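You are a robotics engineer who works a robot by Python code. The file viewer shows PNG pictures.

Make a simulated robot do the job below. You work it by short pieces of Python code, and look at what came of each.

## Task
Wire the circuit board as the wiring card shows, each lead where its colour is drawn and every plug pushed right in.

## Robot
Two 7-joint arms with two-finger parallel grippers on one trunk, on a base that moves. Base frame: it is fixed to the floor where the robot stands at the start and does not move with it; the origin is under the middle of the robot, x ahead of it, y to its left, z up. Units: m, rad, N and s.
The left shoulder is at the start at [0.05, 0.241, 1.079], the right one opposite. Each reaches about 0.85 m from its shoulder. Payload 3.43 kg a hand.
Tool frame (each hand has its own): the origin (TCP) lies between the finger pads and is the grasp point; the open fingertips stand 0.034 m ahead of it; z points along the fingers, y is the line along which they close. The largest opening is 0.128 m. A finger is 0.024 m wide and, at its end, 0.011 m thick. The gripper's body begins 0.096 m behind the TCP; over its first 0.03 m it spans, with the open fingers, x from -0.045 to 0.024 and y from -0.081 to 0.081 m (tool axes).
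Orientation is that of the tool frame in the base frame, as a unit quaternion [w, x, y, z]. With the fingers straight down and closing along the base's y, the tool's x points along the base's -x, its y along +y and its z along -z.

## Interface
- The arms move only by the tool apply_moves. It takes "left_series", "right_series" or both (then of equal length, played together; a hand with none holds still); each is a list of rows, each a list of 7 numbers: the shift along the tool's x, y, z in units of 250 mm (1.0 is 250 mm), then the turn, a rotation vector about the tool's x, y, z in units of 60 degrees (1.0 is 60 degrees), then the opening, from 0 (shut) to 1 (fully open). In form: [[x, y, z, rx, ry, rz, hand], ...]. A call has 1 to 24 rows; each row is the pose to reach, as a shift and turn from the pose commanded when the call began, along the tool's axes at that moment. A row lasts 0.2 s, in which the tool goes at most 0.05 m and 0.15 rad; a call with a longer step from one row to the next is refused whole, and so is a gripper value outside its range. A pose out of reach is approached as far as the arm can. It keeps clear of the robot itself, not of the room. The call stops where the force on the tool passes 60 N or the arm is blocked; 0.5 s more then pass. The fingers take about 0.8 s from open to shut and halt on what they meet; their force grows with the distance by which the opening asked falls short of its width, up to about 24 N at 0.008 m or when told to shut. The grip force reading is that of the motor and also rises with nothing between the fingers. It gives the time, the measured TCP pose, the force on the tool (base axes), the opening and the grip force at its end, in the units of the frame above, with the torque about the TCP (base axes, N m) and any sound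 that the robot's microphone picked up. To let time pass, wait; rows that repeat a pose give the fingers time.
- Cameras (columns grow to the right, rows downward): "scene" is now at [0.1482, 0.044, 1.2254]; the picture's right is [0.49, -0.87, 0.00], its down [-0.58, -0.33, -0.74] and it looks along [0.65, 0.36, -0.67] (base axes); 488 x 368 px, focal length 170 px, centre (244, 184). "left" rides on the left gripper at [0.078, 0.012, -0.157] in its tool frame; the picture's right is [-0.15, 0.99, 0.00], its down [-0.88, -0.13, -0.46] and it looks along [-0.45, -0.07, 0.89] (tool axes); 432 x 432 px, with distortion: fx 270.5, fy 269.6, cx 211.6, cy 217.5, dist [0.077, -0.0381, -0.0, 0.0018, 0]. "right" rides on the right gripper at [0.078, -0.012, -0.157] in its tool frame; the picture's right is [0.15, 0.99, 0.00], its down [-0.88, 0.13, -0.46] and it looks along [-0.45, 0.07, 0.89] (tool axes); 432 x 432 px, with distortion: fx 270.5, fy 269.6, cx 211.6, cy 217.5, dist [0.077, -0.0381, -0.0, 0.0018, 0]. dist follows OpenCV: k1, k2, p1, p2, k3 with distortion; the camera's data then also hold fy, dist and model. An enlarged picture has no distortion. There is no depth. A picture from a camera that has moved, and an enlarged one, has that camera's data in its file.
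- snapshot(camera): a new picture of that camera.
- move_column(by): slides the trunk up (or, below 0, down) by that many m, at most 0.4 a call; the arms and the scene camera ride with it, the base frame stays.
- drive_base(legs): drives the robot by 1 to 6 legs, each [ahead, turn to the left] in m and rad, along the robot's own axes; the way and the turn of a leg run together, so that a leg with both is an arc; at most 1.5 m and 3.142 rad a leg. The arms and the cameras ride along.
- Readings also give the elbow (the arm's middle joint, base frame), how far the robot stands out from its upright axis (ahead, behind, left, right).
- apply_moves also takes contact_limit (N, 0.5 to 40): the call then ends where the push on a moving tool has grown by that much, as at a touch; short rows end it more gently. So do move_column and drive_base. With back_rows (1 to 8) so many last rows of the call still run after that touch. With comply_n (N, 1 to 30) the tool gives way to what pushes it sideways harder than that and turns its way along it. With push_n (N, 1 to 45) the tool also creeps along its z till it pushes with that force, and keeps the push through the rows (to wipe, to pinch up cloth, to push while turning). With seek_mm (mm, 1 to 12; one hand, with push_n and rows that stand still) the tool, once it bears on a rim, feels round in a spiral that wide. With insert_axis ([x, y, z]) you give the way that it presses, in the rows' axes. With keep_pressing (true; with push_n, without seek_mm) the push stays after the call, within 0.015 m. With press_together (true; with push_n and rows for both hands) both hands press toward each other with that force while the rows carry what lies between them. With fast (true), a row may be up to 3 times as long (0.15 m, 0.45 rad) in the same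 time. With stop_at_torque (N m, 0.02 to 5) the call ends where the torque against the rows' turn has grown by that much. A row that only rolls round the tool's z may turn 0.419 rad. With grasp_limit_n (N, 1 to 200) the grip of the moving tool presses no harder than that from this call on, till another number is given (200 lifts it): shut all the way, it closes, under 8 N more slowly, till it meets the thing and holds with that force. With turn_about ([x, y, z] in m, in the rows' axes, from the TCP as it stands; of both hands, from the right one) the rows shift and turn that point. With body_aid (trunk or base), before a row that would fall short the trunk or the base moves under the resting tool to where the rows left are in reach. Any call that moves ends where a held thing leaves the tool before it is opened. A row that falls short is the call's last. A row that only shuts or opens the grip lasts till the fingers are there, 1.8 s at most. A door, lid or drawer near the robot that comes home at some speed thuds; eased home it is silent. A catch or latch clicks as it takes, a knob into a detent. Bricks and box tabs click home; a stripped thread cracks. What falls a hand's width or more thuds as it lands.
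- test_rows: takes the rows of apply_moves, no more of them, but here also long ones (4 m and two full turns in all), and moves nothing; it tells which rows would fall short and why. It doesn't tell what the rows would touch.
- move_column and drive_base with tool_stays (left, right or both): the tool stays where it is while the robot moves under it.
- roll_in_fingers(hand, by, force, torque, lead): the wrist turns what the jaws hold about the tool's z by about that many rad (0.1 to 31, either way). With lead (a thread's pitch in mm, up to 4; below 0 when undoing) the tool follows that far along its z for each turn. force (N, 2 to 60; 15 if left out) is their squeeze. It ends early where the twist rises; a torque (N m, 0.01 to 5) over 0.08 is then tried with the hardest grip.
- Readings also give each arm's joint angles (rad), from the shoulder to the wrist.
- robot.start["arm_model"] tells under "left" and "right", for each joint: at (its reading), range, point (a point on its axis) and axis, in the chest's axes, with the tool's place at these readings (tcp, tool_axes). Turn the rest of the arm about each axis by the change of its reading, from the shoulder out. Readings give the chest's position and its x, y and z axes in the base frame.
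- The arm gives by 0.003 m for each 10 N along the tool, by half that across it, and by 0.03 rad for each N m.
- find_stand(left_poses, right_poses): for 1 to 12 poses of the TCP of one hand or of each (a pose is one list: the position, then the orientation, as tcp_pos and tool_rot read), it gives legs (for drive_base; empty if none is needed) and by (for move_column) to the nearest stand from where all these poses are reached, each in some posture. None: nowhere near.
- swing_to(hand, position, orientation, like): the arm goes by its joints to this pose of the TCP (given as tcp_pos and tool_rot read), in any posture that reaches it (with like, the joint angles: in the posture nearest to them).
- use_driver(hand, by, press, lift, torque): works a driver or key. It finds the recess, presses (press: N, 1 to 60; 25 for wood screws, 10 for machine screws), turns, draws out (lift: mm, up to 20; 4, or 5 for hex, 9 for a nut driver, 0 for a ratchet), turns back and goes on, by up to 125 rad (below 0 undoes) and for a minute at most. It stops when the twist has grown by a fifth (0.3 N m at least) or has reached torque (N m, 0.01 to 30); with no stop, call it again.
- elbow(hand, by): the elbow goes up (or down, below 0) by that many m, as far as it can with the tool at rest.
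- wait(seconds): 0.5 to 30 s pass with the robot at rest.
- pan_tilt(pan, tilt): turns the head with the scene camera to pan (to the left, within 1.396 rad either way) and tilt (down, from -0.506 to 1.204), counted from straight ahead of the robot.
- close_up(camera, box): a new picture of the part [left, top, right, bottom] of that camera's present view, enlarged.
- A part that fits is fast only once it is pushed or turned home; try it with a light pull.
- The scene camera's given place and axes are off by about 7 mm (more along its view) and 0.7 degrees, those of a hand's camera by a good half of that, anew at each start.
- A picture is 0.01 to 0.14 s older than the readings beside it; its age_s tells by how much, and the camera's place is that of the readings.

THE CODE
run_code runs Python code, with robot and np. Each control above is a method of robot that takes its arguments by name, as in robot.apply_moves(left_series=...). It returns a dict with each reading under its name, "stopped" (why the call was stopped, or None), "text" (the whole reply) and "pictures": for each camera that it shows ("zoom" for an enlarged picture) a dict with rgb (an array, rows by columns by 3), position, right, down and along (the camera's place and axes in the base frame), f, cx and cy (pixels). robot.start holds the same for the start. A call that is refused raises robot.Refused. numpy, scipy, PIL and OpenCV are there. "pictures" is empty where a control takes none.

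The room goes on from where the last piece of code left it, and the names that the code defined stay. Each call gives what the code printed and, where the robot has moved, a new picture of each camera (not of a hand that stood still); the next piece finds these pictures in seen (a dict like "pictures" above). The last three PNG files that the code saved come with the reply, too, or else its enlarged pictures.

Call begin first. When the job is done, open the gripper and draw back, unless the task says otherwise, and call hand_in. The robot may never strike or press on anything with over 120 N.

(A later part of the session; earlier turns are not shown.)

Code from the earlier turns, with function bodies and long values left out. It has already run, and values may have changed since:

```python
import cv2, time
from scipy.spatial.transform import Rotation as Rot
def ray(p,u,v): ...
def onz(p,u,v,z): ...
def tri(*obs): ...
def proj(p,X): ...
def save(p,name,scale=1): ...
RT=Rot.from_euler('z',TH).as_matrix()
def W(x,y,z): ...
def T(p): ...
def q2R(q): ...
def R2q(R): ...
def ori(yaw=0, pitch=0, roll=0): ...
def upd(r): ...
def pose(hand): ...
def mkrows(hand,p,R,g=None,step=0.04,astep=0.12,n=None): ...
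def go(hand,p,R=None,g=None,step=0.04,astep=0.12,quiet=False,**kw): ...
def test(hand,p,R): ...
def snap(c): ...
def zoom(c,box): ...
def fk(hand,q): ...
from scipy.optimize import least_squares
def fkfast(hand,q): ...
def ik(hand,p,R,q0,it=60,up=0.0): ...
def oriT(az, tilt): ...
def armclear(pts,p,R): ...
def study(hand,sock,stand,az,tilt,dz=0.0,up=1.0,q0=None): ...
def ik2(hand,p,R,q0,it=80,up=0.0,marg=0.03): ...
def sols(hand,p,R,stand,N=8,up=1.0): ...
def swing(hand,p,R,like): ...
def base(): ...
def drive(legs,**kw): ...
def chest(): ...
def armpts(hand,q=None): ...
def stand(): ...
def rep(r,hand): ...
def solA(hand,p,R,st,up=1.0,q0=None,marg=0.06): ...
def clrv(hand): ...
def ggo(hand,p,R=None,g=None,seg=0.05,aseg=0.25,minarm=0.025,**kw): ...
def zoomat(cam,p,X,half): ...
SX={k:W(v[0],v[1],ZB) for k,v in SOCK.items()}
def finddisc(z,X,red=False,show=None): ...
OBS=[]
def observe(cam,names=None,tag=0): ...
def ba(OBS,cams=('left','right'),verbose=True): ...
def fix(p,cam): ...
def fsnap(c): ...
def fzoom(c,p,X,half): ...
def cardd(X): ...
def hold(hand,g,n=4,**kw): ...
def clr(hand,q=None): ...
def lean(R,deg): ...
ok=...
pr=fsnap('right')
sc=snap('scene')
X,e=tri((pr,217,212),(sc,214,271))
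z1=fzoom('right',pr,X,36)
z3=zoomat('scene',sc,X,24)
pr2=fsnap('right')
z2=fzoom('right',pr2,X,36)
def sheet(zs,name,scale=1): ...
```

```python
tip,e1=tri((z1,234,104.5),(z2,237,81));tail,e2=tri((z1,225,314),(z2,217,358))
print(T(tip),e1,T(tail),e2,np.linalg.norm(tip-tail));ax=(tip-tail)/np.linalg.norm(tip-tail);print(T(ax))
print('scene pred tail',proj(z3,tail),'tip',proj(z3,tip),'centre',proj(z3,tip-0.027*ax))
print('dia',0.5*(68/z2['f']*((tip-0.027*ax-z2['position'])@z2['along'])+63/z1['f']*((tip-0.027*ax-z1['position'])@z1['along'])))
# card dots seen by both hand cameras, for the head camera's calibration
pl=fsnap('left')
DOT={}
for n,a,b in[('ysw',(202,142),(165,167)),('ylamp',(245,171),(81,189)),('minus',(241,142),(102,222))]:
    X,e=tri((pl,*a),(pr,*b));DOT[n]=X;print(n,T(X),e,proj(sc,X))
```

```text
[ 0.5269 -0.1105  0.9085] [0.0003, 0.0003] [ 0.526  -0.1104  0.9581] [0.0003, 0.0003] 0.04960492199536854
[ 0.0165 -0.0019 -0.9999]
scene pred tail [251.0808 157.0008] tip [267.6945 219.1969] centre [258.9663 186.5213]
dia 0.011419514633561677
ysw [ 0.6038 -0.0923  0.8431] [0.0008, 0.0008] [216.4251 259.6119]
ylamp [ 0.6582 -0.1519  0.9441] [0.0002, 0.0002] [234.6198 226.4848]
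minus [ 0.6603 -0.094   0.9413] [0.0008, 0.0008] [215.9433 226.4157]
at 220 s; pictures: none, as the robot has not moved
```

```python
def tipzooms(hand,gs):
    out=[]
    for g_ in gs:
        r=hold(hand,g_,6);p=fsnap(hand);tp,Rt=pose(hand);w=r[hand+'_width']
        for sgn in(-1,1):
            X=tp+Rt@np.array([0.012,sgn*w/2,0.034]);z=fzoom(hand,p,X,30);out.append((z,tp,Rt,w,sgn));print(w,sgn,proj(z,X))
    return out
TZ=tipzooms('right',[1.0,0.2])
save(np.vstack([np.hstack([t[0]['rgb'] for t in TZ[:2]]),np.hstack([t[0]['rgb'] for t in TZ[2:]])]),'a.png',1.5)
```

```text
right T [ 0.5289 -0.2019  0.949 ] F [-0.4  0.5  1. ] w 0.128 gf 0.0 q [ 1.84  0.65 -2.2   2.25  1.24 -0.48  0.31] | card arm 0.181 body 0.072 fing 0.032 wall 0.102 | stop None
0.128 -1 [212.0898 212.6761]
0.128 1 [218.5835 216.9981]
right T [ 0.5289 -0.2019  0.949 ] F [ 0.2 -0.1  0.5] w 0.0258 gf 0.1 q [ 1.84  0.65 -2.2   2.25  1.24 -0.48  0.31] | card arm 0.181 body 0.072 fing 0.076 wall 0.102 | stop None
0.0258 -1 [214.7743 214.6206]
0.0258 1 [217.4747 213.8988]
at 224 s; pictures: scene, right, a.png
```

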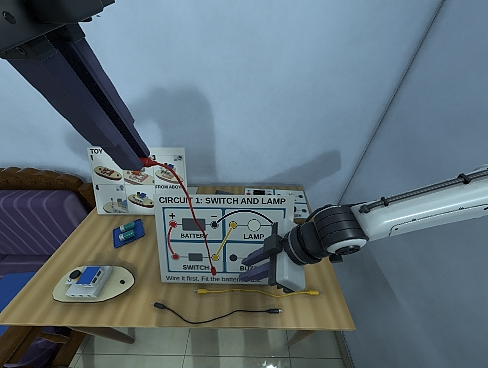

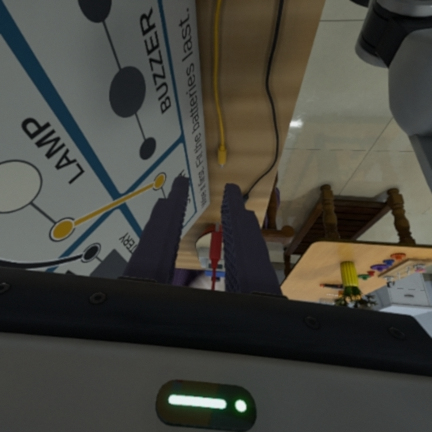

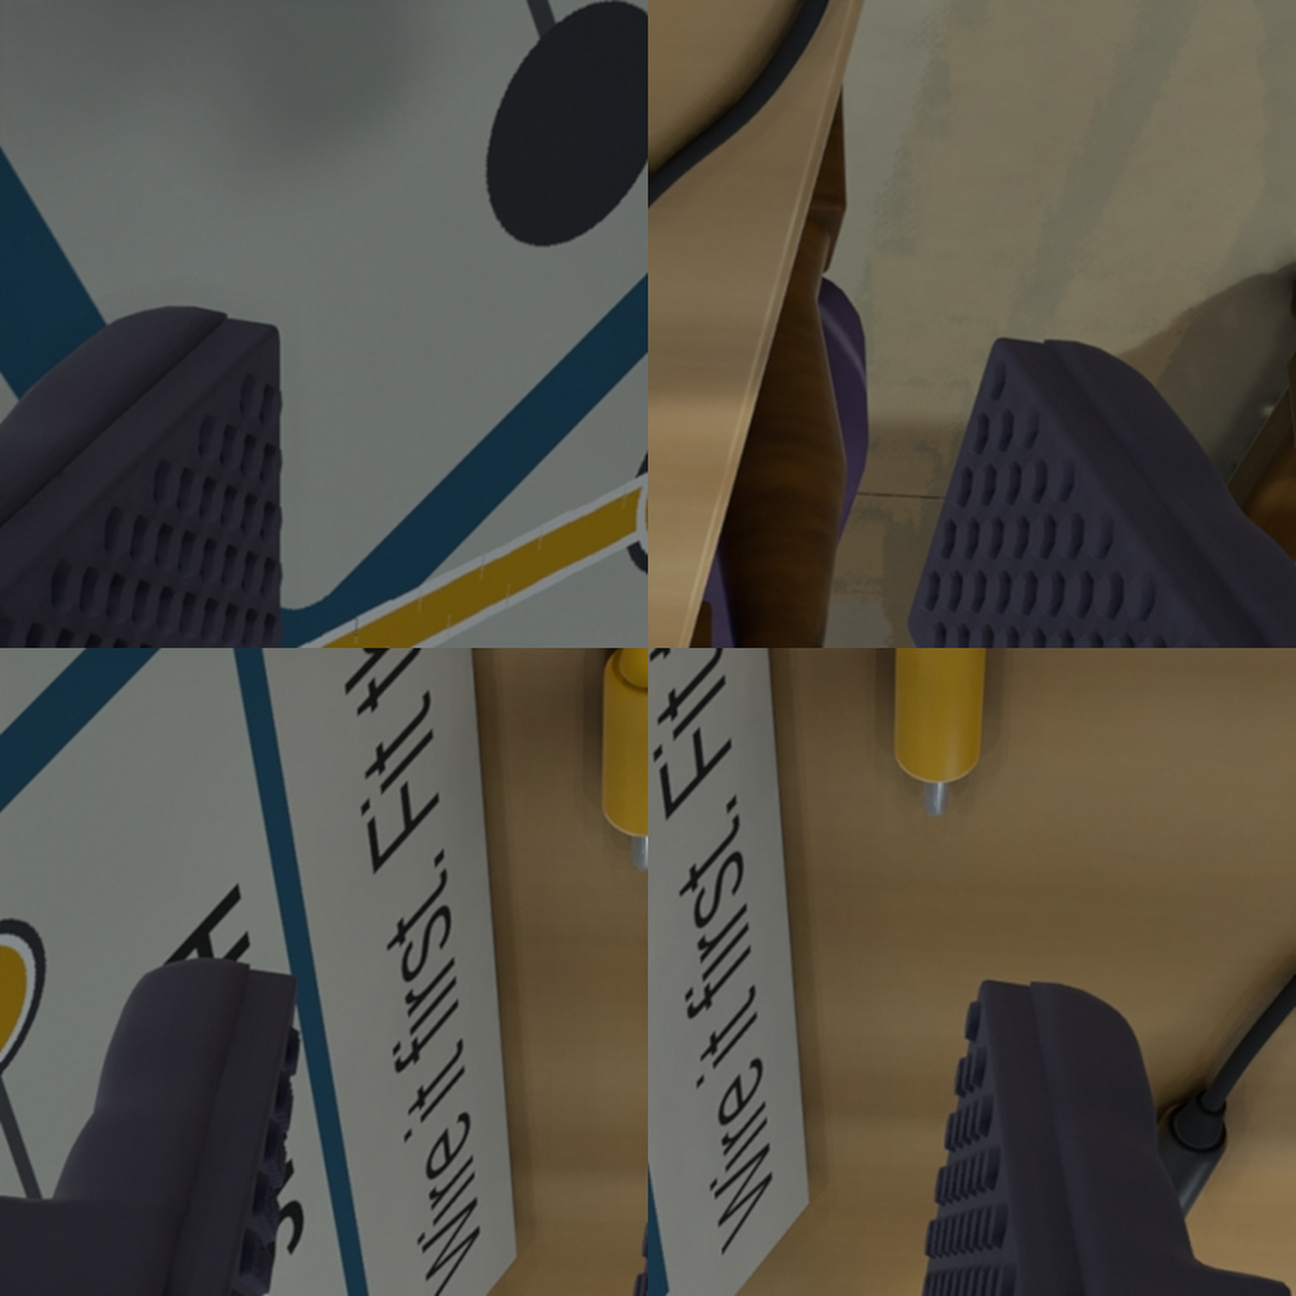

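```python
def solvetip(TZ,px):
    def res(x):
        o=[]
        for (z,tp,Rt,w,sgn),(u,v) in zip(TZ,px): o+=list(proj(z,tp+Rt@np.array([x[0],x[1]+sgn*(w/2+x[3]),x[2]]))-[u,v])
        return o
    s_=least_squares(res,[0.012,0,0.034,0]);print(s_.x,np.round(s_.fun,1));return s_.x
TZR=TZ;pxR=np.array([(278,327),(347,339),(297,328),(336,333)])/1.5
xr=solvetip(TZR,pxR)
```

```text
[ 0.0124 -0.0006  0.0305  0.001 ] [ 0.7 -1.5  0.5  0.3 -0.6  0.9 -0.5  0.3]
at 224 s; pictures: none, as the robot has not moved
```

```python
FOBS=[]
def addtips(cam,TZ,px):
    for (z,tp,Rt,w,sgn),(u,v) in zip(TZ,px):
        o,Rc=z['raw'];FOBS.append(dict(cam=cam,o=o,Rc=Rc,xy=np.array([(u-z['cx'])/z['f'],(v-z['cy'])/z['f']]),X=tp+Rt@np.array([0.012,sgn*(w/2+0.001),0.034])))
addtips('right',TZR,pxR)
def ba(OBS,cams=('left','right'),verbose=True):
    names=sorted({o['n'] for o in OBS})
    def res(x,pr=True):
        C={c:x[6*i:6*i+6] for i,c in enumerate(cams)};Xs={n:x[6*len(cams)+3*i:][:3] for i,n in enumerate(names)};out=[]
        for o in OBS+FOBS:
            c=C[o['cam']];Rc=o['Rc']@cv2.Rodrigues(c[3:].copy())[0];oo=o['o']+o['Rc']@c[:3]
            d=Rc.T@((o['X'] if 'X' in o else Xs[o['n']])-oo);out+=list((d[:2]/d[2]-o['xy'])*d[2]/(0.00015 if 'X' in o else 0.0005))
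        if pr:
            for c in cams: out+=list(C[c][:3]/0.004)+list(C[c][3:]/0.007)
        return np.array(out)
    x0=np.r_[np.zeros(6*len(cams)),np.concatenate([SX[n] for n in names])]
    s_=least_squares(res,x0,loss='soft_l1')
    C={c:s_.x[6*i:6*i+6] for i,c in enumerate(cams)};Xs={n:s_.x[6*len(cams)+3*i:][:3] for i,n in enumerate(names)}
    if verbose:
        rs=res(s_.x,False);print('rms mm',np.sqrt((rs[:2*len(OBS)]**2).mean())*0.5,'tips',(rs[2*len(OBS):]*0.15).round(2))
        for i,c in enumerate(cams): print(c,C[c])
        for i,n in enumerate(names): print(n,T(Xs[n]))
    return C,Xs
CAL,Xs=ba(OBS);SX.update(Xs)
def refix(p,cam):
    q=dict(p);o,Rc=p['raw'];q['position']=o;q['right'],q['down'],q['along']=Rc.T;q['fixed']=False;return fix(q,cam)
z1,z2=refix(z1,'right'),refix(z2,'right')
tip,e1=tri((z1,234,104.5),(z2,237,81));tail,e2=tri((z1,225,314),(z2,217,358))
print(T(tip),e1,T(tail),e2,np.linalg.norm(tip-tail))
xr=solvetip([(refix(t[0],'right'),)+t[1:] for t in TZR],pxR)
```

```text
rms mm 0.48597923316013486 tips [ 0.38 -0.14 -0.1   0.01  0.04  0.1  -0.09  0.01]
left [-0.0033  0.0025 -0.0024 -0.0061 -0.0012  0.0005]
right [ 0.0067 -0.0008 -0.0038 -0.0049 -0.0033 -0.0062]
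lampL [ 0.9408 -0.354   0.791 ]
lampR [ 0.9325 -0.4576  0.7913]
minus [ 0.9447 -0.3081  0.7908]
plus [ 0.9532 -0.2043  0.7904]
swL [ 0.8631 -0.1971  0.79  ]
swR [ 0.8546 -0.3009  0.7904]
[ 0.5266 -0.1105  0.907 ] [0.0003, 0.0003] [ 0.5258 -0.1101  0.9562] [0.0003, 0.0003] 0.0491802212000552
[ 0.0122 -0.0001  0.0334  0.001 ] [ 0.9 -1.6  0.6  0.5 -0.8  0.9 -0.7  0.3]
at 224 s; pictures: none, as the robot has not moved
```

```python
def graspose(tip,R,up=0.0335): return tip+np.array([0,0,up])-0.024*R[:,2]
def fine(hand,p,R,n=2,tol=0.0005):
    for i in range(n):
        p1,R1_=pose(hand)
        if np.linalg.norm(p1-p)<tol and np.linalg.norm(Rot.from_matrix(R1_.T@R).as_rotvec())<0.006: break
        go(hand,p,R,step=0.01,quiet=True)
    print('fine',hand,T(pose(hand)[0]-p)*1000)
Rr=ori(85,28);pg=graspose(tip,Rr)
back=W(-0.0,-1,0)
ggo('right',pg+0.045*back,Rr,g=0.3)
go('right',pg,Rr,step=0.01);fine('right',pg,Rr)
pr=fsnap('right');z1=fzoom('right',pr,tip+[0,0,0.02],40);sc=snap('scene');z3=zoomat('scene',sc,tip+[0,0,0.03],30)
print(proj(z1,tip));sheet([z1,z3],'a.png',1.5)
```

```text
right T [ 0.5274 -0.1657  0.961 ] F [-0.1 -0.4  0.1] w 0.038 gf 0.0 q [ 1.91  0.44 -2.13  2.15  1.5  -0.59  0.21] | card arm 0.187 body 0.078 fing 0.080 wall 0.160 | stop None
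right T [ 0.5263 -0.1213  0.9639] F [-0.2  0.1  0.7] w 0.038 gf 0.0 q [ 1.88  0.3  -2.08  2.06  1.5  -0.6   0.29] | card arm 0.188 body 0.079 fing 0.082 wall 0.203 | stop None
fine right [-0.0062 -0.1458  0.0862]
[229.1516 113.6838]
at 228 s; pictures: scene, right, a.png
```

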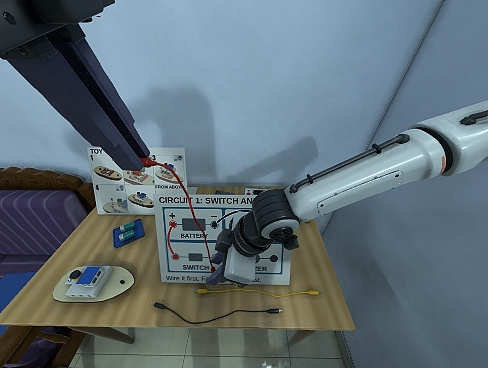

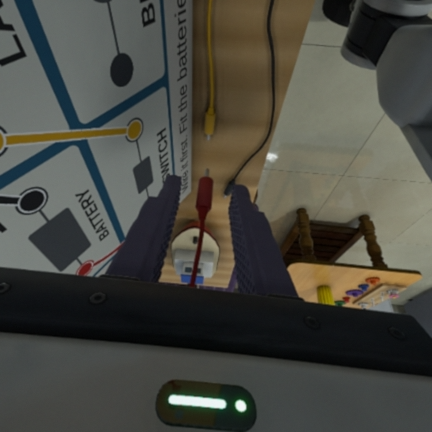

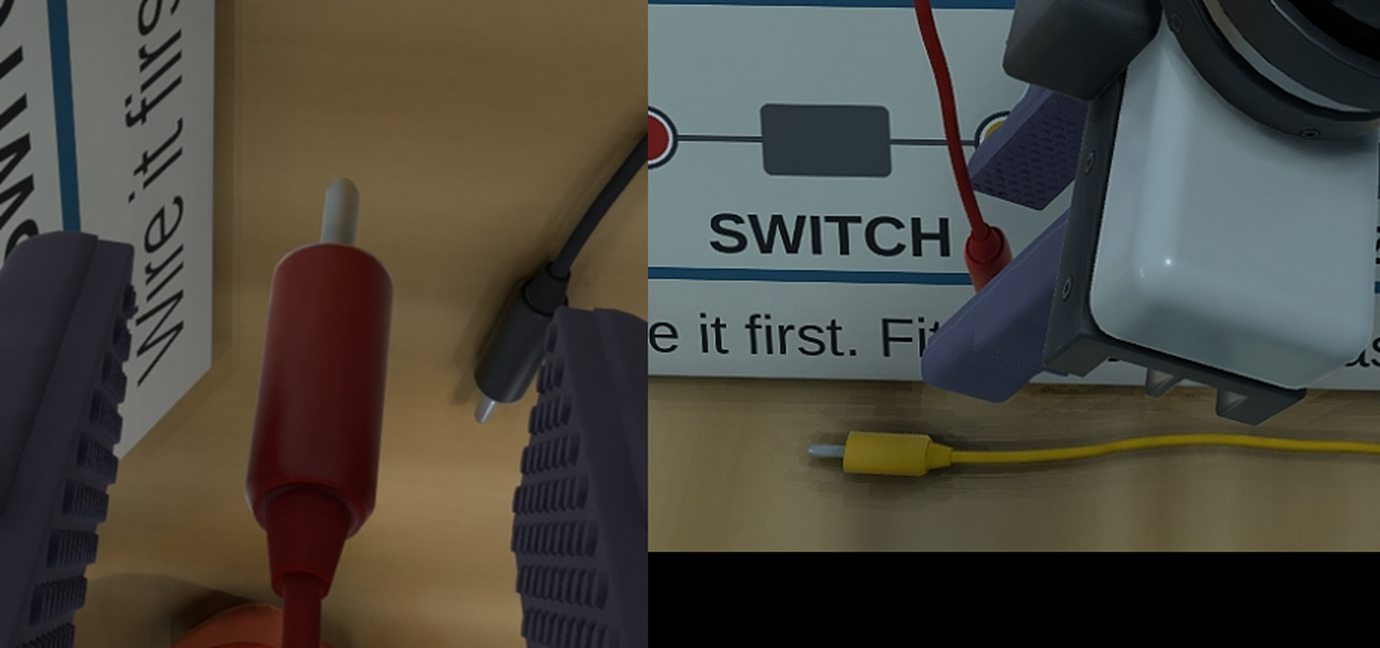

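```python
hold('right',0.13,3);r=hold('right',0.0,5)
pr=fsnap('right');z1=fzoom('right',pr,tip+[0,0,0.02],40);sc=snap('scene');z3=zoomat('scene',sc,tip+[0,0,0.03],30)
print(proj(z1,tip)*1.5,proj(z1,tail)*1.5);sheet([z1,z3],'a.png',1.5)
tp,Rt=pose('right');HOLD={'right':dict(tip=Rt.T@(tip-tp),ax=Rt.T@np.array([0,0,-1.]))};print(HOLD)
```

```text
right T [ 0.5257 -0.1218  0.9618] F [-0.1  0.6  0.5] w 0.0171 gf 0.0 q [ 1.88  0.3  -2.08  2.06  1.5  -0.59  0.29] | card arm 0.188 body 0.079 fing 0.090 wall 0.203 | stop None
right T [ 0.5257 -0.1218  0.9618] F [-0.4  0.5  0. ] w 0.0102 gf 24.0 q [ 1.88  0.3  -2.08  2.07  1.48 -0.59  0.3 ] | card arm 0.188 body 0.079 fing 0.093 wall 0.203 | stop None
[343.7491 175.6681] [302.5427 576.313 ]
{'right': {'tip': array([0.0159, 0.0003, 0.0536]), 'ax': array([0.472 , 0.0046, 0.8816])}}
at 231 s; pictures: scene, right, a.png
```

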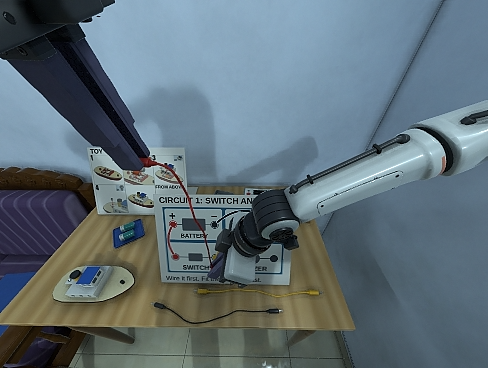

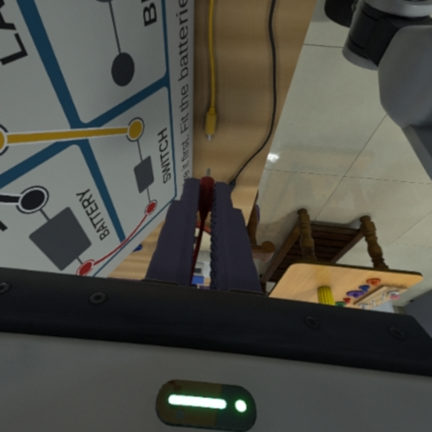

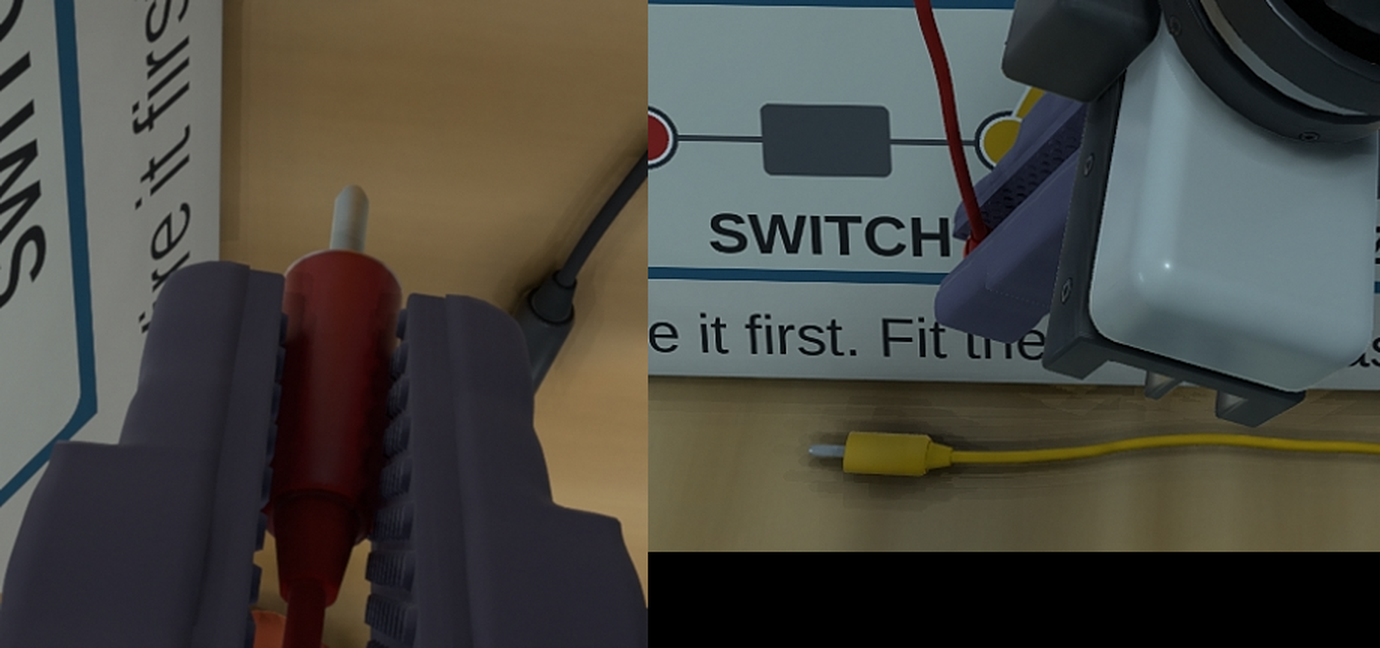

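```python
ggo('left',W(0.52,0.03,1.12),ori(-92,20))
ggo('right',W(0.53,-0.16,1.20),ori(85,12),seg=0.04)
ggo('left',W(0.52,-0.02,1.0),ori(-88,45))
upd(robot.wait(seconds=1))
```

```text
left T [0.5192 0.0317 1.1205] F [0.1 0.6 0.8] w 0.01 gf 23.9 q [ 1.93  1.23 -1.57  2.19  2.08 -1.49 -0.61] | card arm 0.314 body 0.191 fing 0.176 wall 0.811 | stop None
  OFF by 0.0041 0.005
right T [ 0.5288 -0.1613  1.2012] F [ 0.4  0.1 -0.6] w 0.0101 gf 24.4 q [ 2.28  0.33 -1.69  1.78  2.26 -1.35 -0.07] | card arm 0.390 body 0.271 fing 0.210 wall 0.197 | stop None
left T [ 0.5202 -0.0222  0.997 ] F [0.1 0.5 0.8] w 0.01 gf 23.9 q [ 1.48  1.38 -1.72  2.24  2.04 -0.83 -0.96] | card arm 0.193 body 0.086 fing 0.116 wall 0.846 | stop None
at 244 s; pictures: scene, right, left
```

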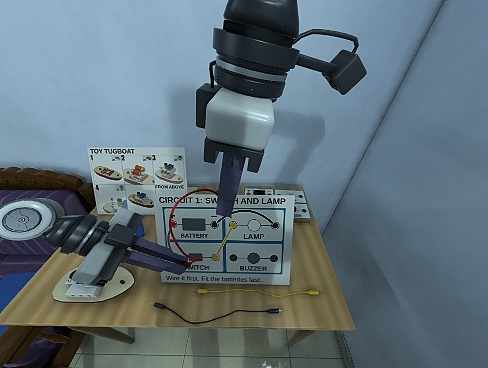

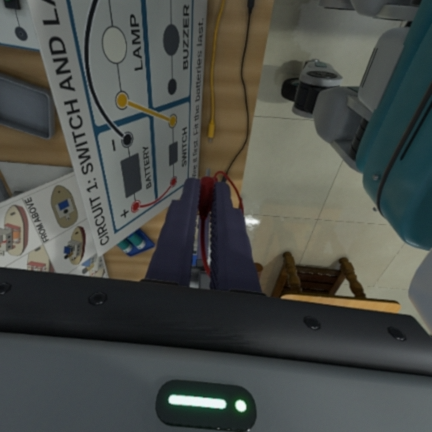

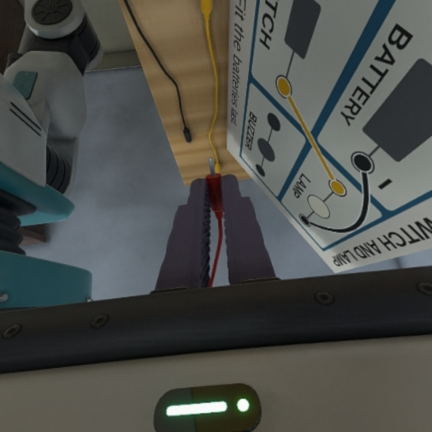

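```python
ggo('left',W(0.52,-0.05,0.985),ori(-88,50))
hold('left',0.15,3);hold('left',0.4,3)
ggo('left',W(0.52,0.03,1.0),ori(-85,35))
TZL=tipzooms('left',[1.0,0.2])
save(np.vstack([np.hstack([t[0]['rgb'] for t in TZL[:2]]),np.hstack([t[0]['rgb'] for t in TZL[2:]])]),'a.png',1.5)
hold('left',0.45,3)
```

```text
left T [ 0.5194 -0.0482  0.9865] F [-0.1 -0.7  0.6] w 0.01 gf 24.1 q [ 1.43  1.32 -1.77  2.23  2.06 -0.69 -1.02] | card arm 0.179 body 0.079 fing 0.113 wall 0.832 | stop None
left T [ 0.5192 -0.0484  0.9863] F [0.8 0.3 0. ] w 0.0188 gf 0.0 q [ 1.43  1.32 -1.77  2.23  2.06 -0.69 -1.01] | card arm 0.179 body 0.079 fing 0.110 wall 0.832 | stop None
left T [ 0.5192 -0.0482  0.9863] F [-0.2 -0.1  0.2] w 0.0512 gf 0.0 q [ 1.43  1.32 -1.77  2.23  2.06 -0.69 -1.01] | card arm 0.179 body 0.079 fing 0.096 wall 0.832 | stop None
left T [0.5216 0.0308 0.9992] F [ 0.3  0.3 -0.3] w 0.0512 gf 0.0 q [ 1.55  1.45 -1.7   2.25  1.92 -1.01 -0.83] | card arm 0.218 body 0.103 fing 0.099 wall 0.865 | stop None
left T [0.5217 0.0307 0.9991] F [-0.3 -1.1 -0.3] w 0.128 gf 0.1 q [ 1.55  1.45 -1.7   2.25  1.92 -1.01 -0.83] | card arm 0.218 body 0.103 fing 0.065 wall 0.866 | stop None
0.128 -1 [214.4673 216.7344]
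0.128 1 [220.5135 218.2816]
left T [0.5217 0.0307 0.9991] F [-0.3 -0.3  0.5] w 0.0254 gf 0.1 q [ 1.55  1.45 -1.7   2.25  1.92 -1.01 -0.83] | card arm 0.218 body 0.103 fing 0.110 wall 0.866 | stop None
0.0254 -1 [213.8995 213.1879]
0.0254 1 [212.3846 214.1451]
left T [0.5217 0.0307 0.9991] F [ 0.4  0.1 -0.8] w 0.0572 gf 0.1 q [ 1.55  1.45 -1.7   2.25  1.92 -1.01 -0.83] | card arm 0.218 body 0.103 fing 0.096 wall 0.866 | stop None
at 256 s; pictures: scene, left, a.png
```

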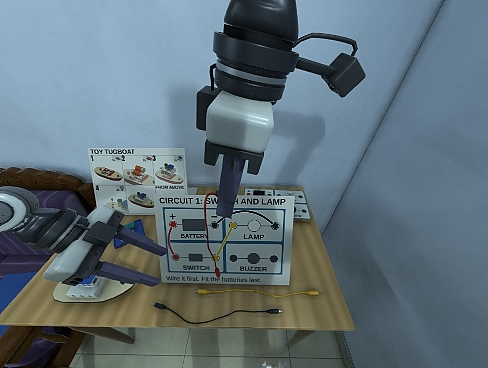

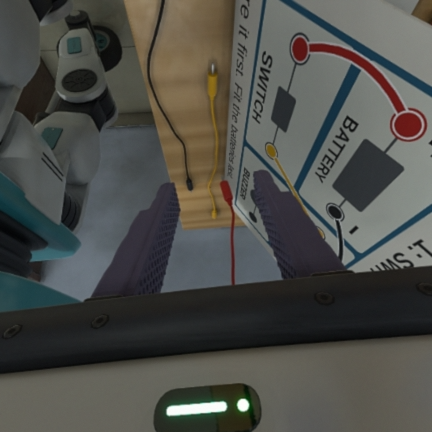

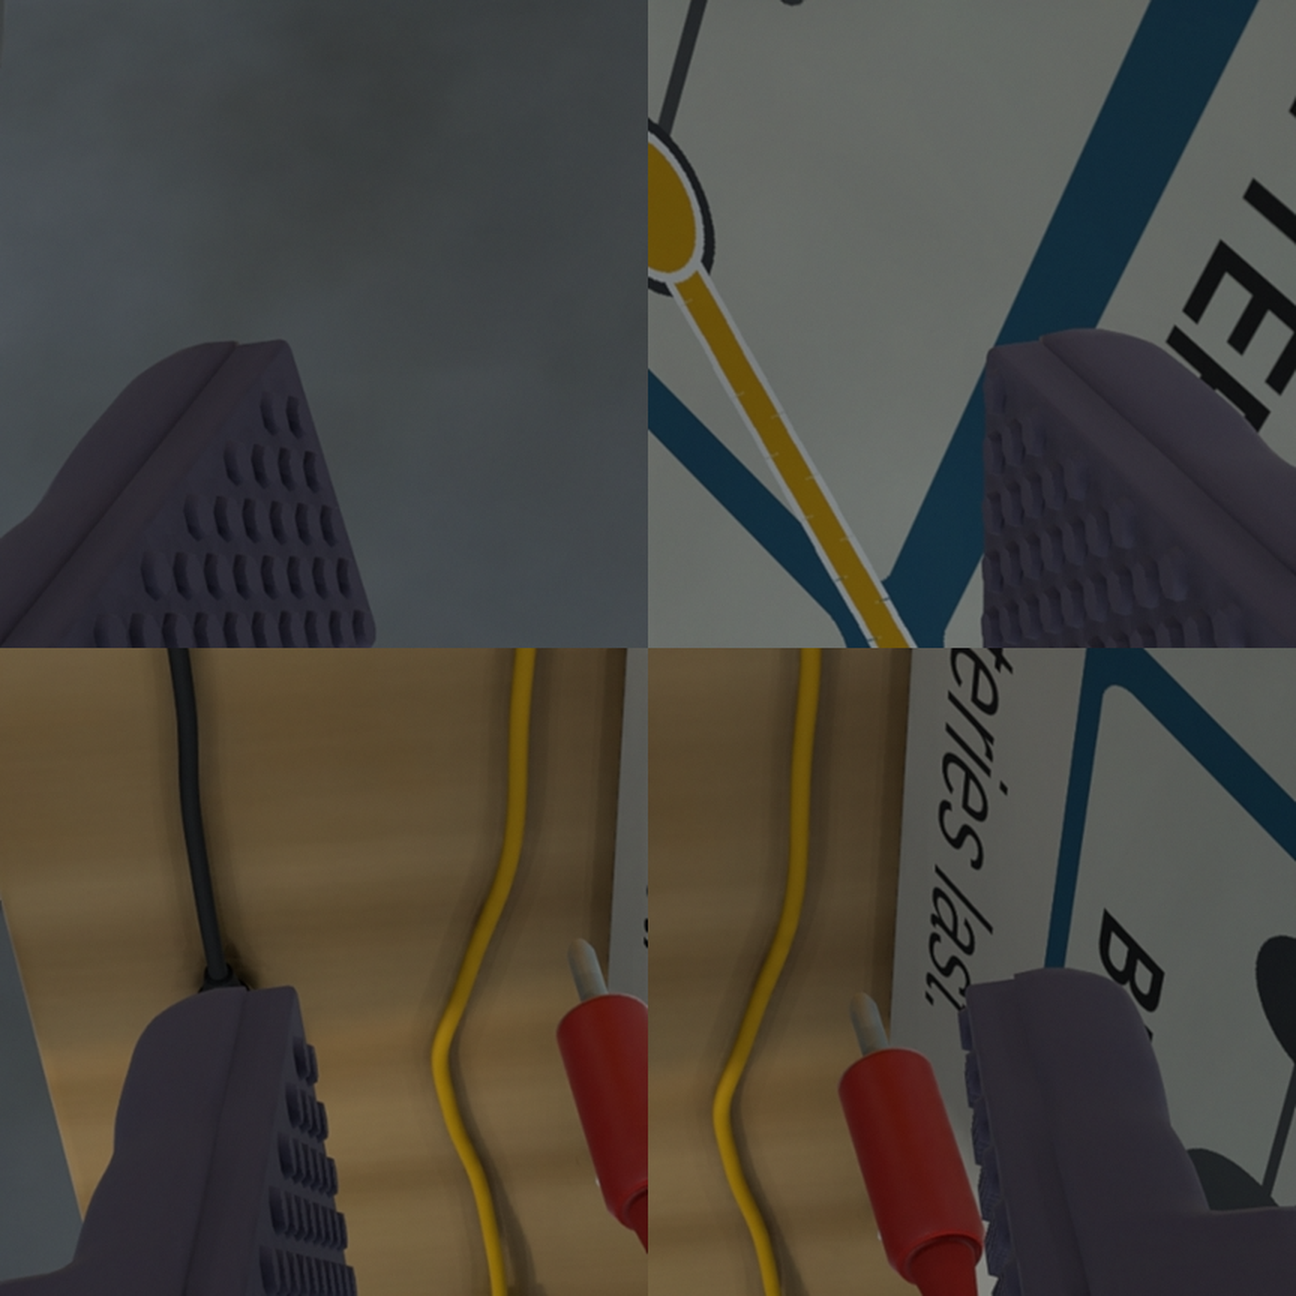

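```python
pxL=np.array([(288,341),(341,351),(295,339),(320,338)])/1.5
solvetip(TZL,pxL);addtips('left',TZL,pxL);CAL,Xs=ba(OBS);SX.update(Xs)
pl=fsnap('left');sc=snap('scene')
X,e=tri((pl,226,192),(sc,218,273));print(T(X),e)
ggo('left',X+W(0,0.07,0.085),ori(-88,22))
pl=fsnap('left');z1=fzoom('left',pl,X,36);z3=zoomat('scene',sc,X,24)
ggo('left',X+W(0,0.08,0.02),ori(-88,35))
pl2=fsnap('left');z2=fzoom('left',pl2,X,36)
sheet([z1,z2,z3],'a.png')
```

```text
[ 0.0117 -0.0009  0.0314  0.0008] [ 0.8  3.7 -0.5 -4.8 -0.1  1.1 -0.2  0.2]
rms mm 0.5049485809131301 tips [ 0.4  -0.1  -0.09 -0.01  0.06  0.11 -0.07  0.01  0.11  0.1  -0.01 -0.34 -0.15  0.02  0.14 -0.02]
left [-0.0021  0.0008 -0.001  -0.0071 -0.0022 -0.003 ]
right [ 0.0067 -0.0008 -0.0038 -0.0047 -0.0034 -0.0057]
lampL [ 0.9414 -0.3538  0.7896]
lampR [ 0.9331 -0.4578  0.7895]
minus [ 0.9451 -0.3077  0.7896]
plus [ 0.9533 -0.204   0.7896]
swL [ 0.8633 -0.1969  0.7896]
swR [ 0.855  -0.3007  0.7895]
[ 0.5417 -0.1094  0.8944] [0.0008, 0.0008]
left T [ 0.5425 -0.04    0.9787] F [-0.6 -0.1  0.3] w 0.0572 gf 0.0 q [ 1.65  1.02 -1.78  2.21  1.67 -1.08 -0.4 ] | card arm 0.189 body 0.074 fing 0.068 wall 0.747 | stop None
left T [ 0.5406 -0.0292  0.9138] F [-0.9  0.1  0. ] w 0.0572 gf 0.2 q [ 1.4   1.17 -1.82  2.13  1.72 -0.76 -0.76] | card arm 0.140 body 0.036 fing 0.038 wall 0.807 | stop None
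at 259 s; pictures: scene, left, a.png
```

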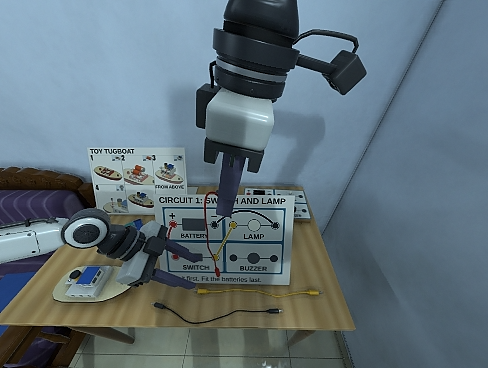

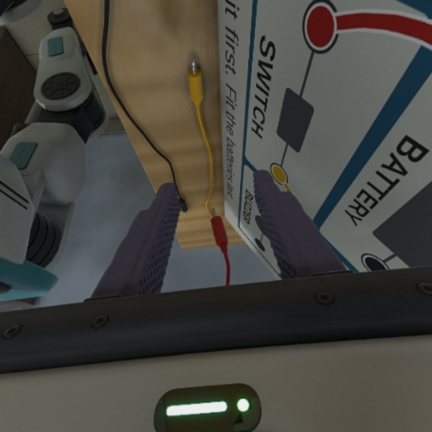

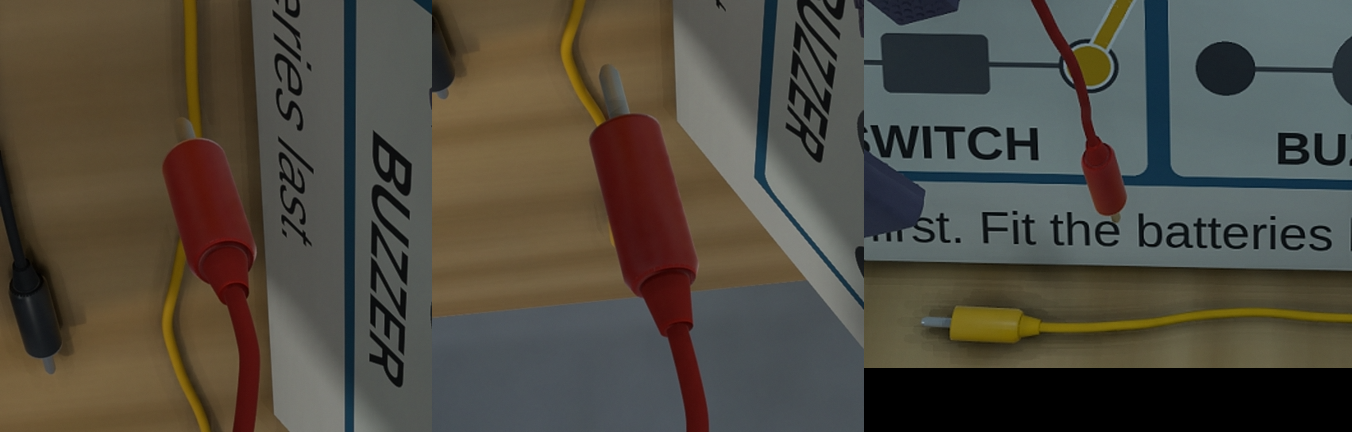

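```python
def plugaxis(z1,z2,t1,t2,b1_,b2_):
    tip,e1=tri((z1,*t1),(z2,*t2));tail,e2=tri((z1,*b1_),(z2,*b2_));L=np.linalg.norm(tip-tail);ax=(tip-tail)/L
    print('tip',T(tip),e1,'tail',T(tail),e2,'L',round(L,4),'ax',T(ax));return tip,ax
def alignR(R,ax):
    v=np.cross([0,0,-1.],ax);s_=np.linalg.norm(v)
    return R if s_<1e-6 else Rot.from_rotvec(v/s_*np.arcsin(s_)).as_matrix()@R
tip,ax=plugaxis(z1,z2,(182.5,119.5),(177,65.5),(233,292),(247,329))
Rl=alignR(ori(-88,28),ax);pg=tip-0.0335*ax-0.024*Rl[:,2]
print(T(pg),armclear(np.array([[0,0,2.]]*7),T(pg),RT.T@Rl))
```

```text
tip [ 0.5376 -0.1125  0.8644] [0.0003, 0.0003] tail [ 0.5442 -0.1074  0.9141] [0.0004, 0.0004] L 0.0504 ax [-0.1313 -0.101  -0.9862]
[ 0.5443 -0.0957  0.9172] (np.float64(1.1459013281698043), np.float64(0.01996201261619931))
at 259 s; pictures: none, as the robot has not moved
```

```python
p0,R0=pose('right');d=W(-0.012,0,0.06)
go('right',p0+d,R0,step=0.008);dd=pose('right')[0]-p0
upd(robot.wait(seconds=3))
tip2=tip+dd;pg=tip2-0.0335*ax-0.024*Rl[:,2]
ggo('left',pg+W(0,0.05,0),Rl,g=0.3)
pl=fsnap('left');z1=fzoom('left',pl,tip2-0.025*ax,36);print(proj(z1,tip2),proj(z1,tip2-0.05*ax))
go('left',pg,Rl,step=0.008);fine('left',pg,Rl)
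pl=fsnap('left');z2=fzoom('left',pl,tip2-0.025*ax,40);print(proj(z2,tip2),proj(z2,tip2-0.05*ax))
sheet([z1,z2],'a.png',1.5)
```

```text
right T [ 0.5169 -0.1612  1.2598] F [-0.1 -0.7 -0.3] w 0.0101 gf 23.8 q [ 2.35  0.31 -1.61  1.68  2.35 -1.48 -0.08] | card arm 0.441 body 0.333 fing 0.262 wall 0.202 | stop None
left T [ 0.532  -0.0463  0.9751] F [ 0.2 -0.2  0.2] w 0.0383 gf 0.1 q [ 1.53  1.11 -1.74  2.13  1.91 -0.98 -0.65] | card arm 0.156 body 0.058 fing 0.085 wall 0.786 | stop None
[202.4522  85.9106] [227.4286 358.2012]
left T [ 0.5323 -0.0957  0.9782] F [-0.4 -0.3  0.2] w 0.0383 gf 0.0 q [ 1.55  0.95 -1.76  2.13  1.85 -0.92 -0.49] | card arm 0.157 body 0.058 fing 0.085 wall 0.736 | stop None
fine left [ 0.5183 -0.7152 -0.42  ]
[203.5403  85.9391] [227.4714 358.7914]
at 269 s; pictures: scene, right, left, a.png
```

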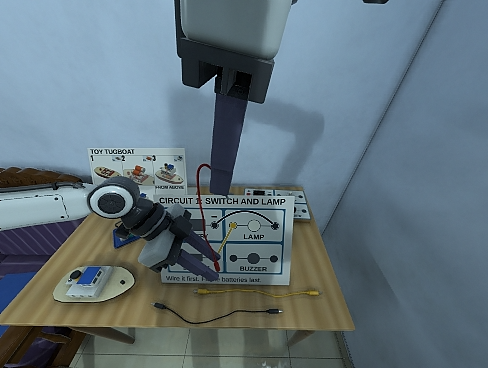

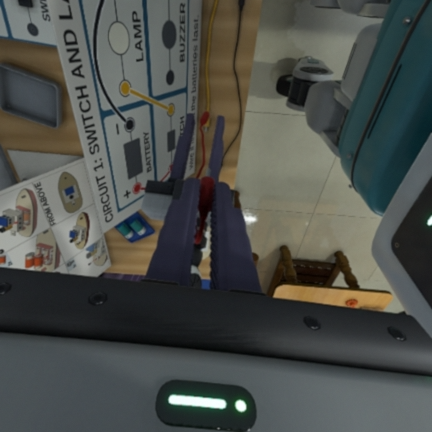

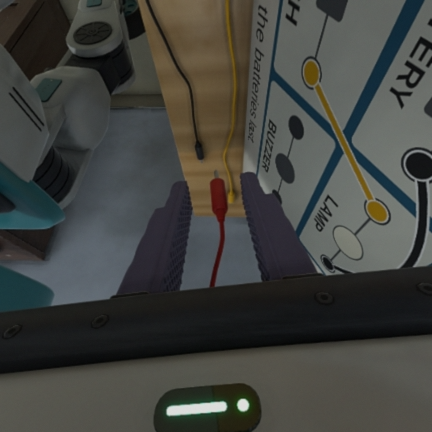

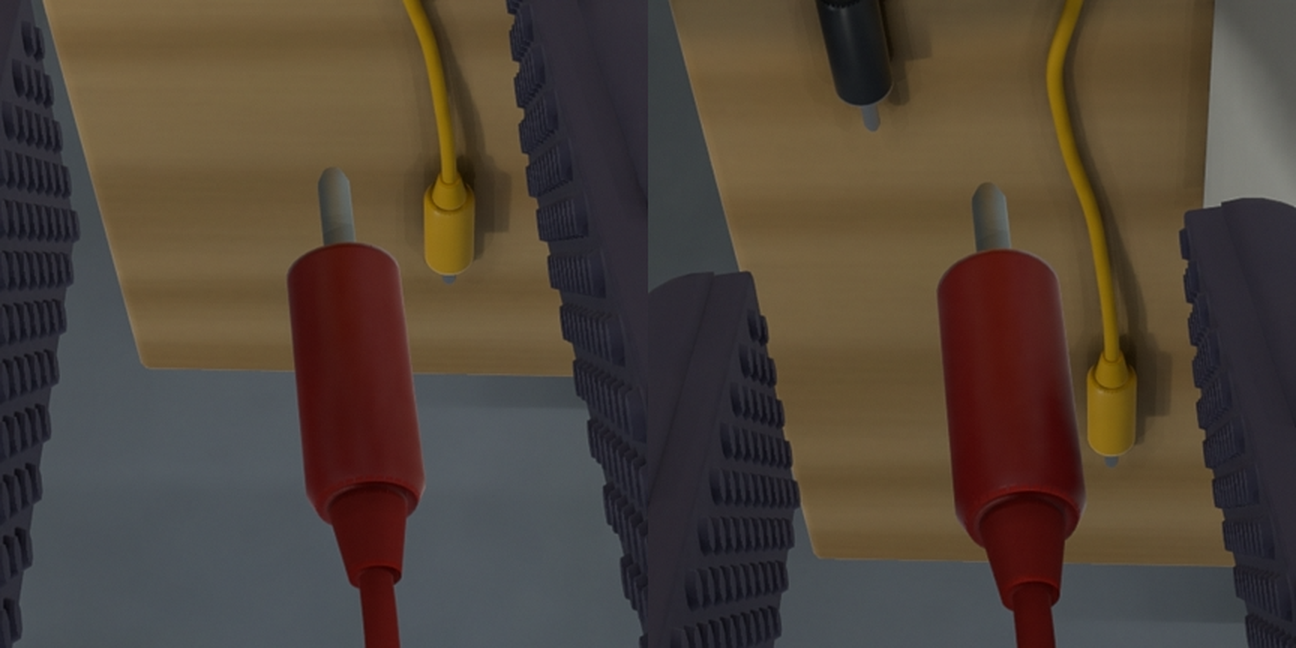

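```python
tip3,ax3=plugaxis(z1,z2,(333/1.5,168/1.5),(340/1.5,183/1.5),(376/1.5,573/1.5),(387/1.5,594/1.5))
print('was',T(tip2),T(ax))
pr=fsnap('right');z3=fzoom('right',pr,tip3-0.025*ax3,24);print(proj(z3,tip3)*2,proj(z3,tip3-0.05*ax3)*2);save(z3,'a.png',2)
```

```text
tip [ 0.5281 -0.1225  0.9219] [0.0001, 0.0001] tail [ 0.535  -0.1214  0.9704] [0.0003, 0.0003] L 0.049 ax [-0.1397 -0.0232 -0.9899]
was [ 0.5256 -0.1126  0.9231] [-0.1313 -0.101  -0.9862]
[489.9601 333.598 ] [381.6438 522.7945]
at 269 s; pictures: a.png
```

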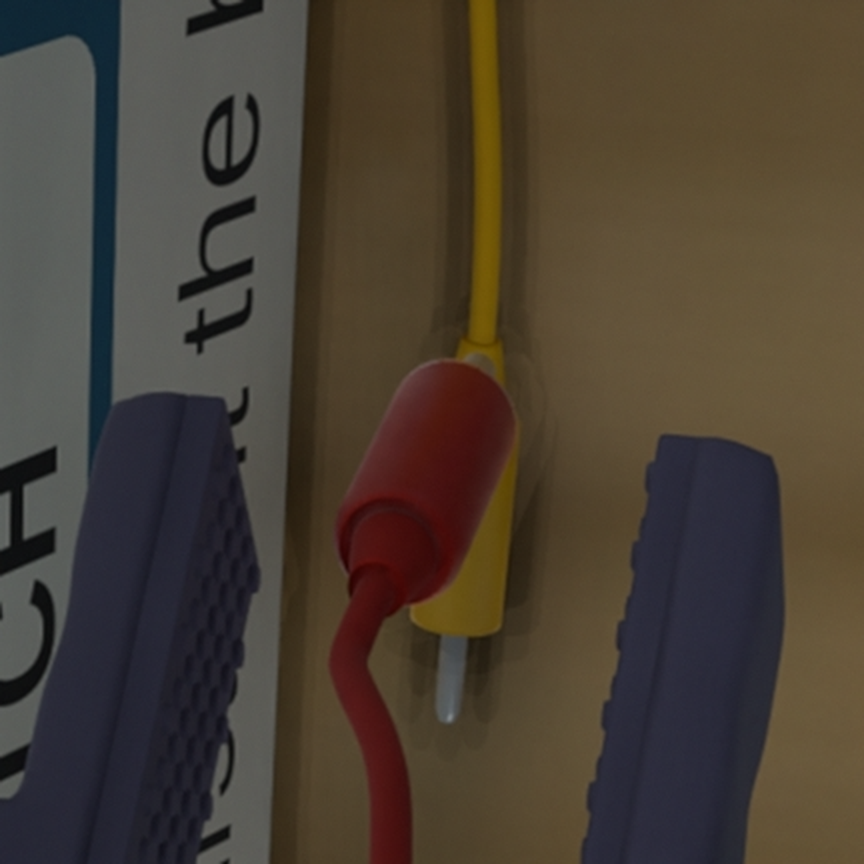

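```python
def plugaxisN(tips,tails):
    tip,e1=tri(*tips);tail,e2=tri(*tails);L=np.linalg.norm(tip-tail);ax=(tip-tail)/L
    print('tip',T(tip),e1,'tail',T(tail),e2,'L',round(L,4),'ax',T(ax));return tip,ax
tip3,ax3=plugaxisN([(z1,333/1.5,168/1.5),(z2,340/1.5,183/1.5),(z3,481/2,362/2)],[(z1,376/1.5,573/1.5),(z2,387/1.5,594/1.5),(z3,375/2,587/2)])
Rl=alignR(ori(-88,28),ax3);pg=tip3-0.0335*ax3-0.024*Rl[:,2]
go('left',pg,Rl,step=0.004);fine('left',pg,Rl)
pl=fsnap('left');z2=fzoom('left',pl,tip3-0.025*ax3,40);print(proj(z2,tip3)*1.5,proj(z2,tip3-0.05*ax3)*1.5)
pr=fsnap('right');z3=fzoom('right',pr,tip3-0.025*ax3,24)
sheet([z2,z3],'a.png',1.5)
```

```text
tip [ 0.5285 -0.1202  0.9235] [0.0003, 0.0002, 0.0003] tail [ 0.5354 -0.1161  0.9728] [0.0004, 0.0004, 0.0] L 0.05 ax [-0.1373 -0.0823 -0.9871]
left T [ 0.5372 -0.1038  0.9781] F [ 0.4 -0.5 -1.4] w 0.0383 gf 0.1 q [ 1.56  0.91 -1.76  2.11  1.83 -0.92 -0.45] | card arm 0.156 body 0.056 fing 0.082 wall 0.725 | stop None
fine left [ 0.478   0.3107 -1.633 ]
[310.2402 126.3428] [347.8223 541.957 ]
at 271 s; pictures: scene, left, a.png
```

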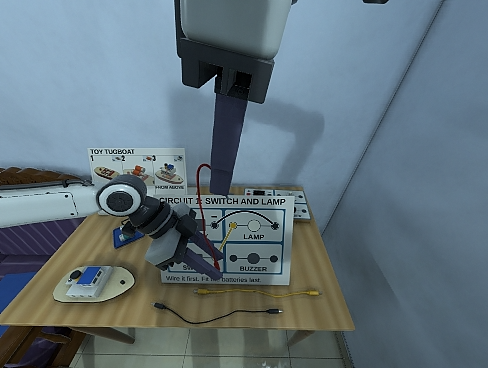

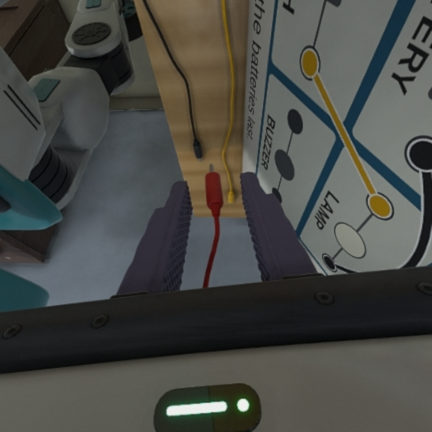

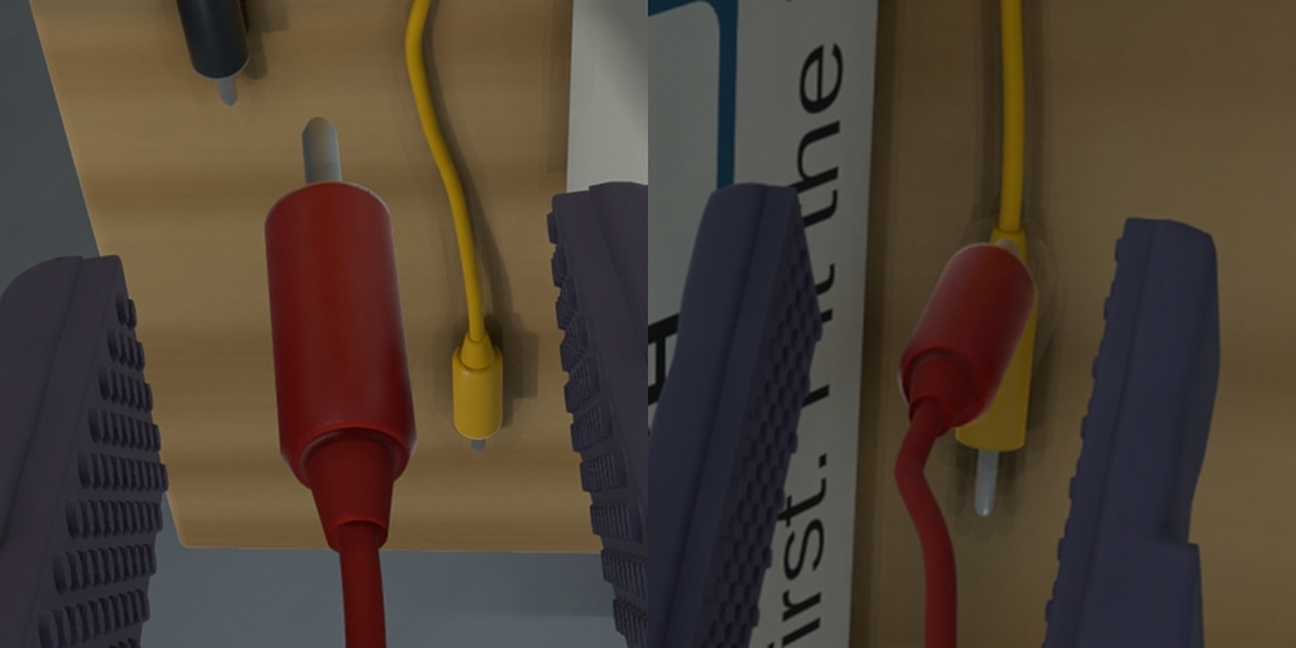

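```python
go('left',pg,Rl,step=0.004)
hold('left',0.13,3);r=hold('left',0.0,5)
tp,Rt=pose('left');HOLD['left']=dict(tip=Rt.T@(tip3-tp),ax=Rt.T@ax3);print(HOLD)
pl=fsnap('left');z2=fzoom('left',pl,tip3-0.025*ax3,40);print(proj(z2,tip3)*1.5,proj(z2,tip3-0.05*ax3)*1.5)
pr=fsnap('right');z3=fzoom('right',pr,tip3-0.025*ax3,24)
sheet([z2,z3],'a.png',1.5)
```

```text
left T [ 0.5352 -0.1065  0.977 ] F [ 0.6 -0.8  0. ] w 0.0383 gf 0.0 q [ 1.56  0.91 -1.76  2.11  1.83 -0.92 -0.43] | card arm 0.156 body 0.056 fing 0.082 wall 0.723 | stop None
left T [ 0.5353 -0.1067  0.9771] F [-0.1  0.3  0.7] w 0.0163 gf 0.1 q [ 1.56  0.9  -1.76  2.11  1.83 -0.92 -0.44] | card arm 0.155 body 0.056 fing 0.093 wall 0.722 | stop None
left T [ 0.5353 -0.1067  0.9771] F [-0.5  0.6  0. ] w 0.0101 gf 24.5 q [ 1.56  0.9  -1.76  2.11  1.83 -0.92 -0.44] | card arm 0.155 body 0.056 fing 0.096 wall 0.722 | stop None
{'right': {'tip': array([0.0159, 0.0003, 0.0536]), 'ax': array([0.472 , 0.0046, 0.8816])}, 'left': {'tip': array([0.018 , 0.0008, 0.0527]), 'ax': array([0.4733, 0.0074, 0.8809])}}
[307.1819 132.3469] [343.5498 547.9844]
at 274 s; pictures: scene, left, a.png
```

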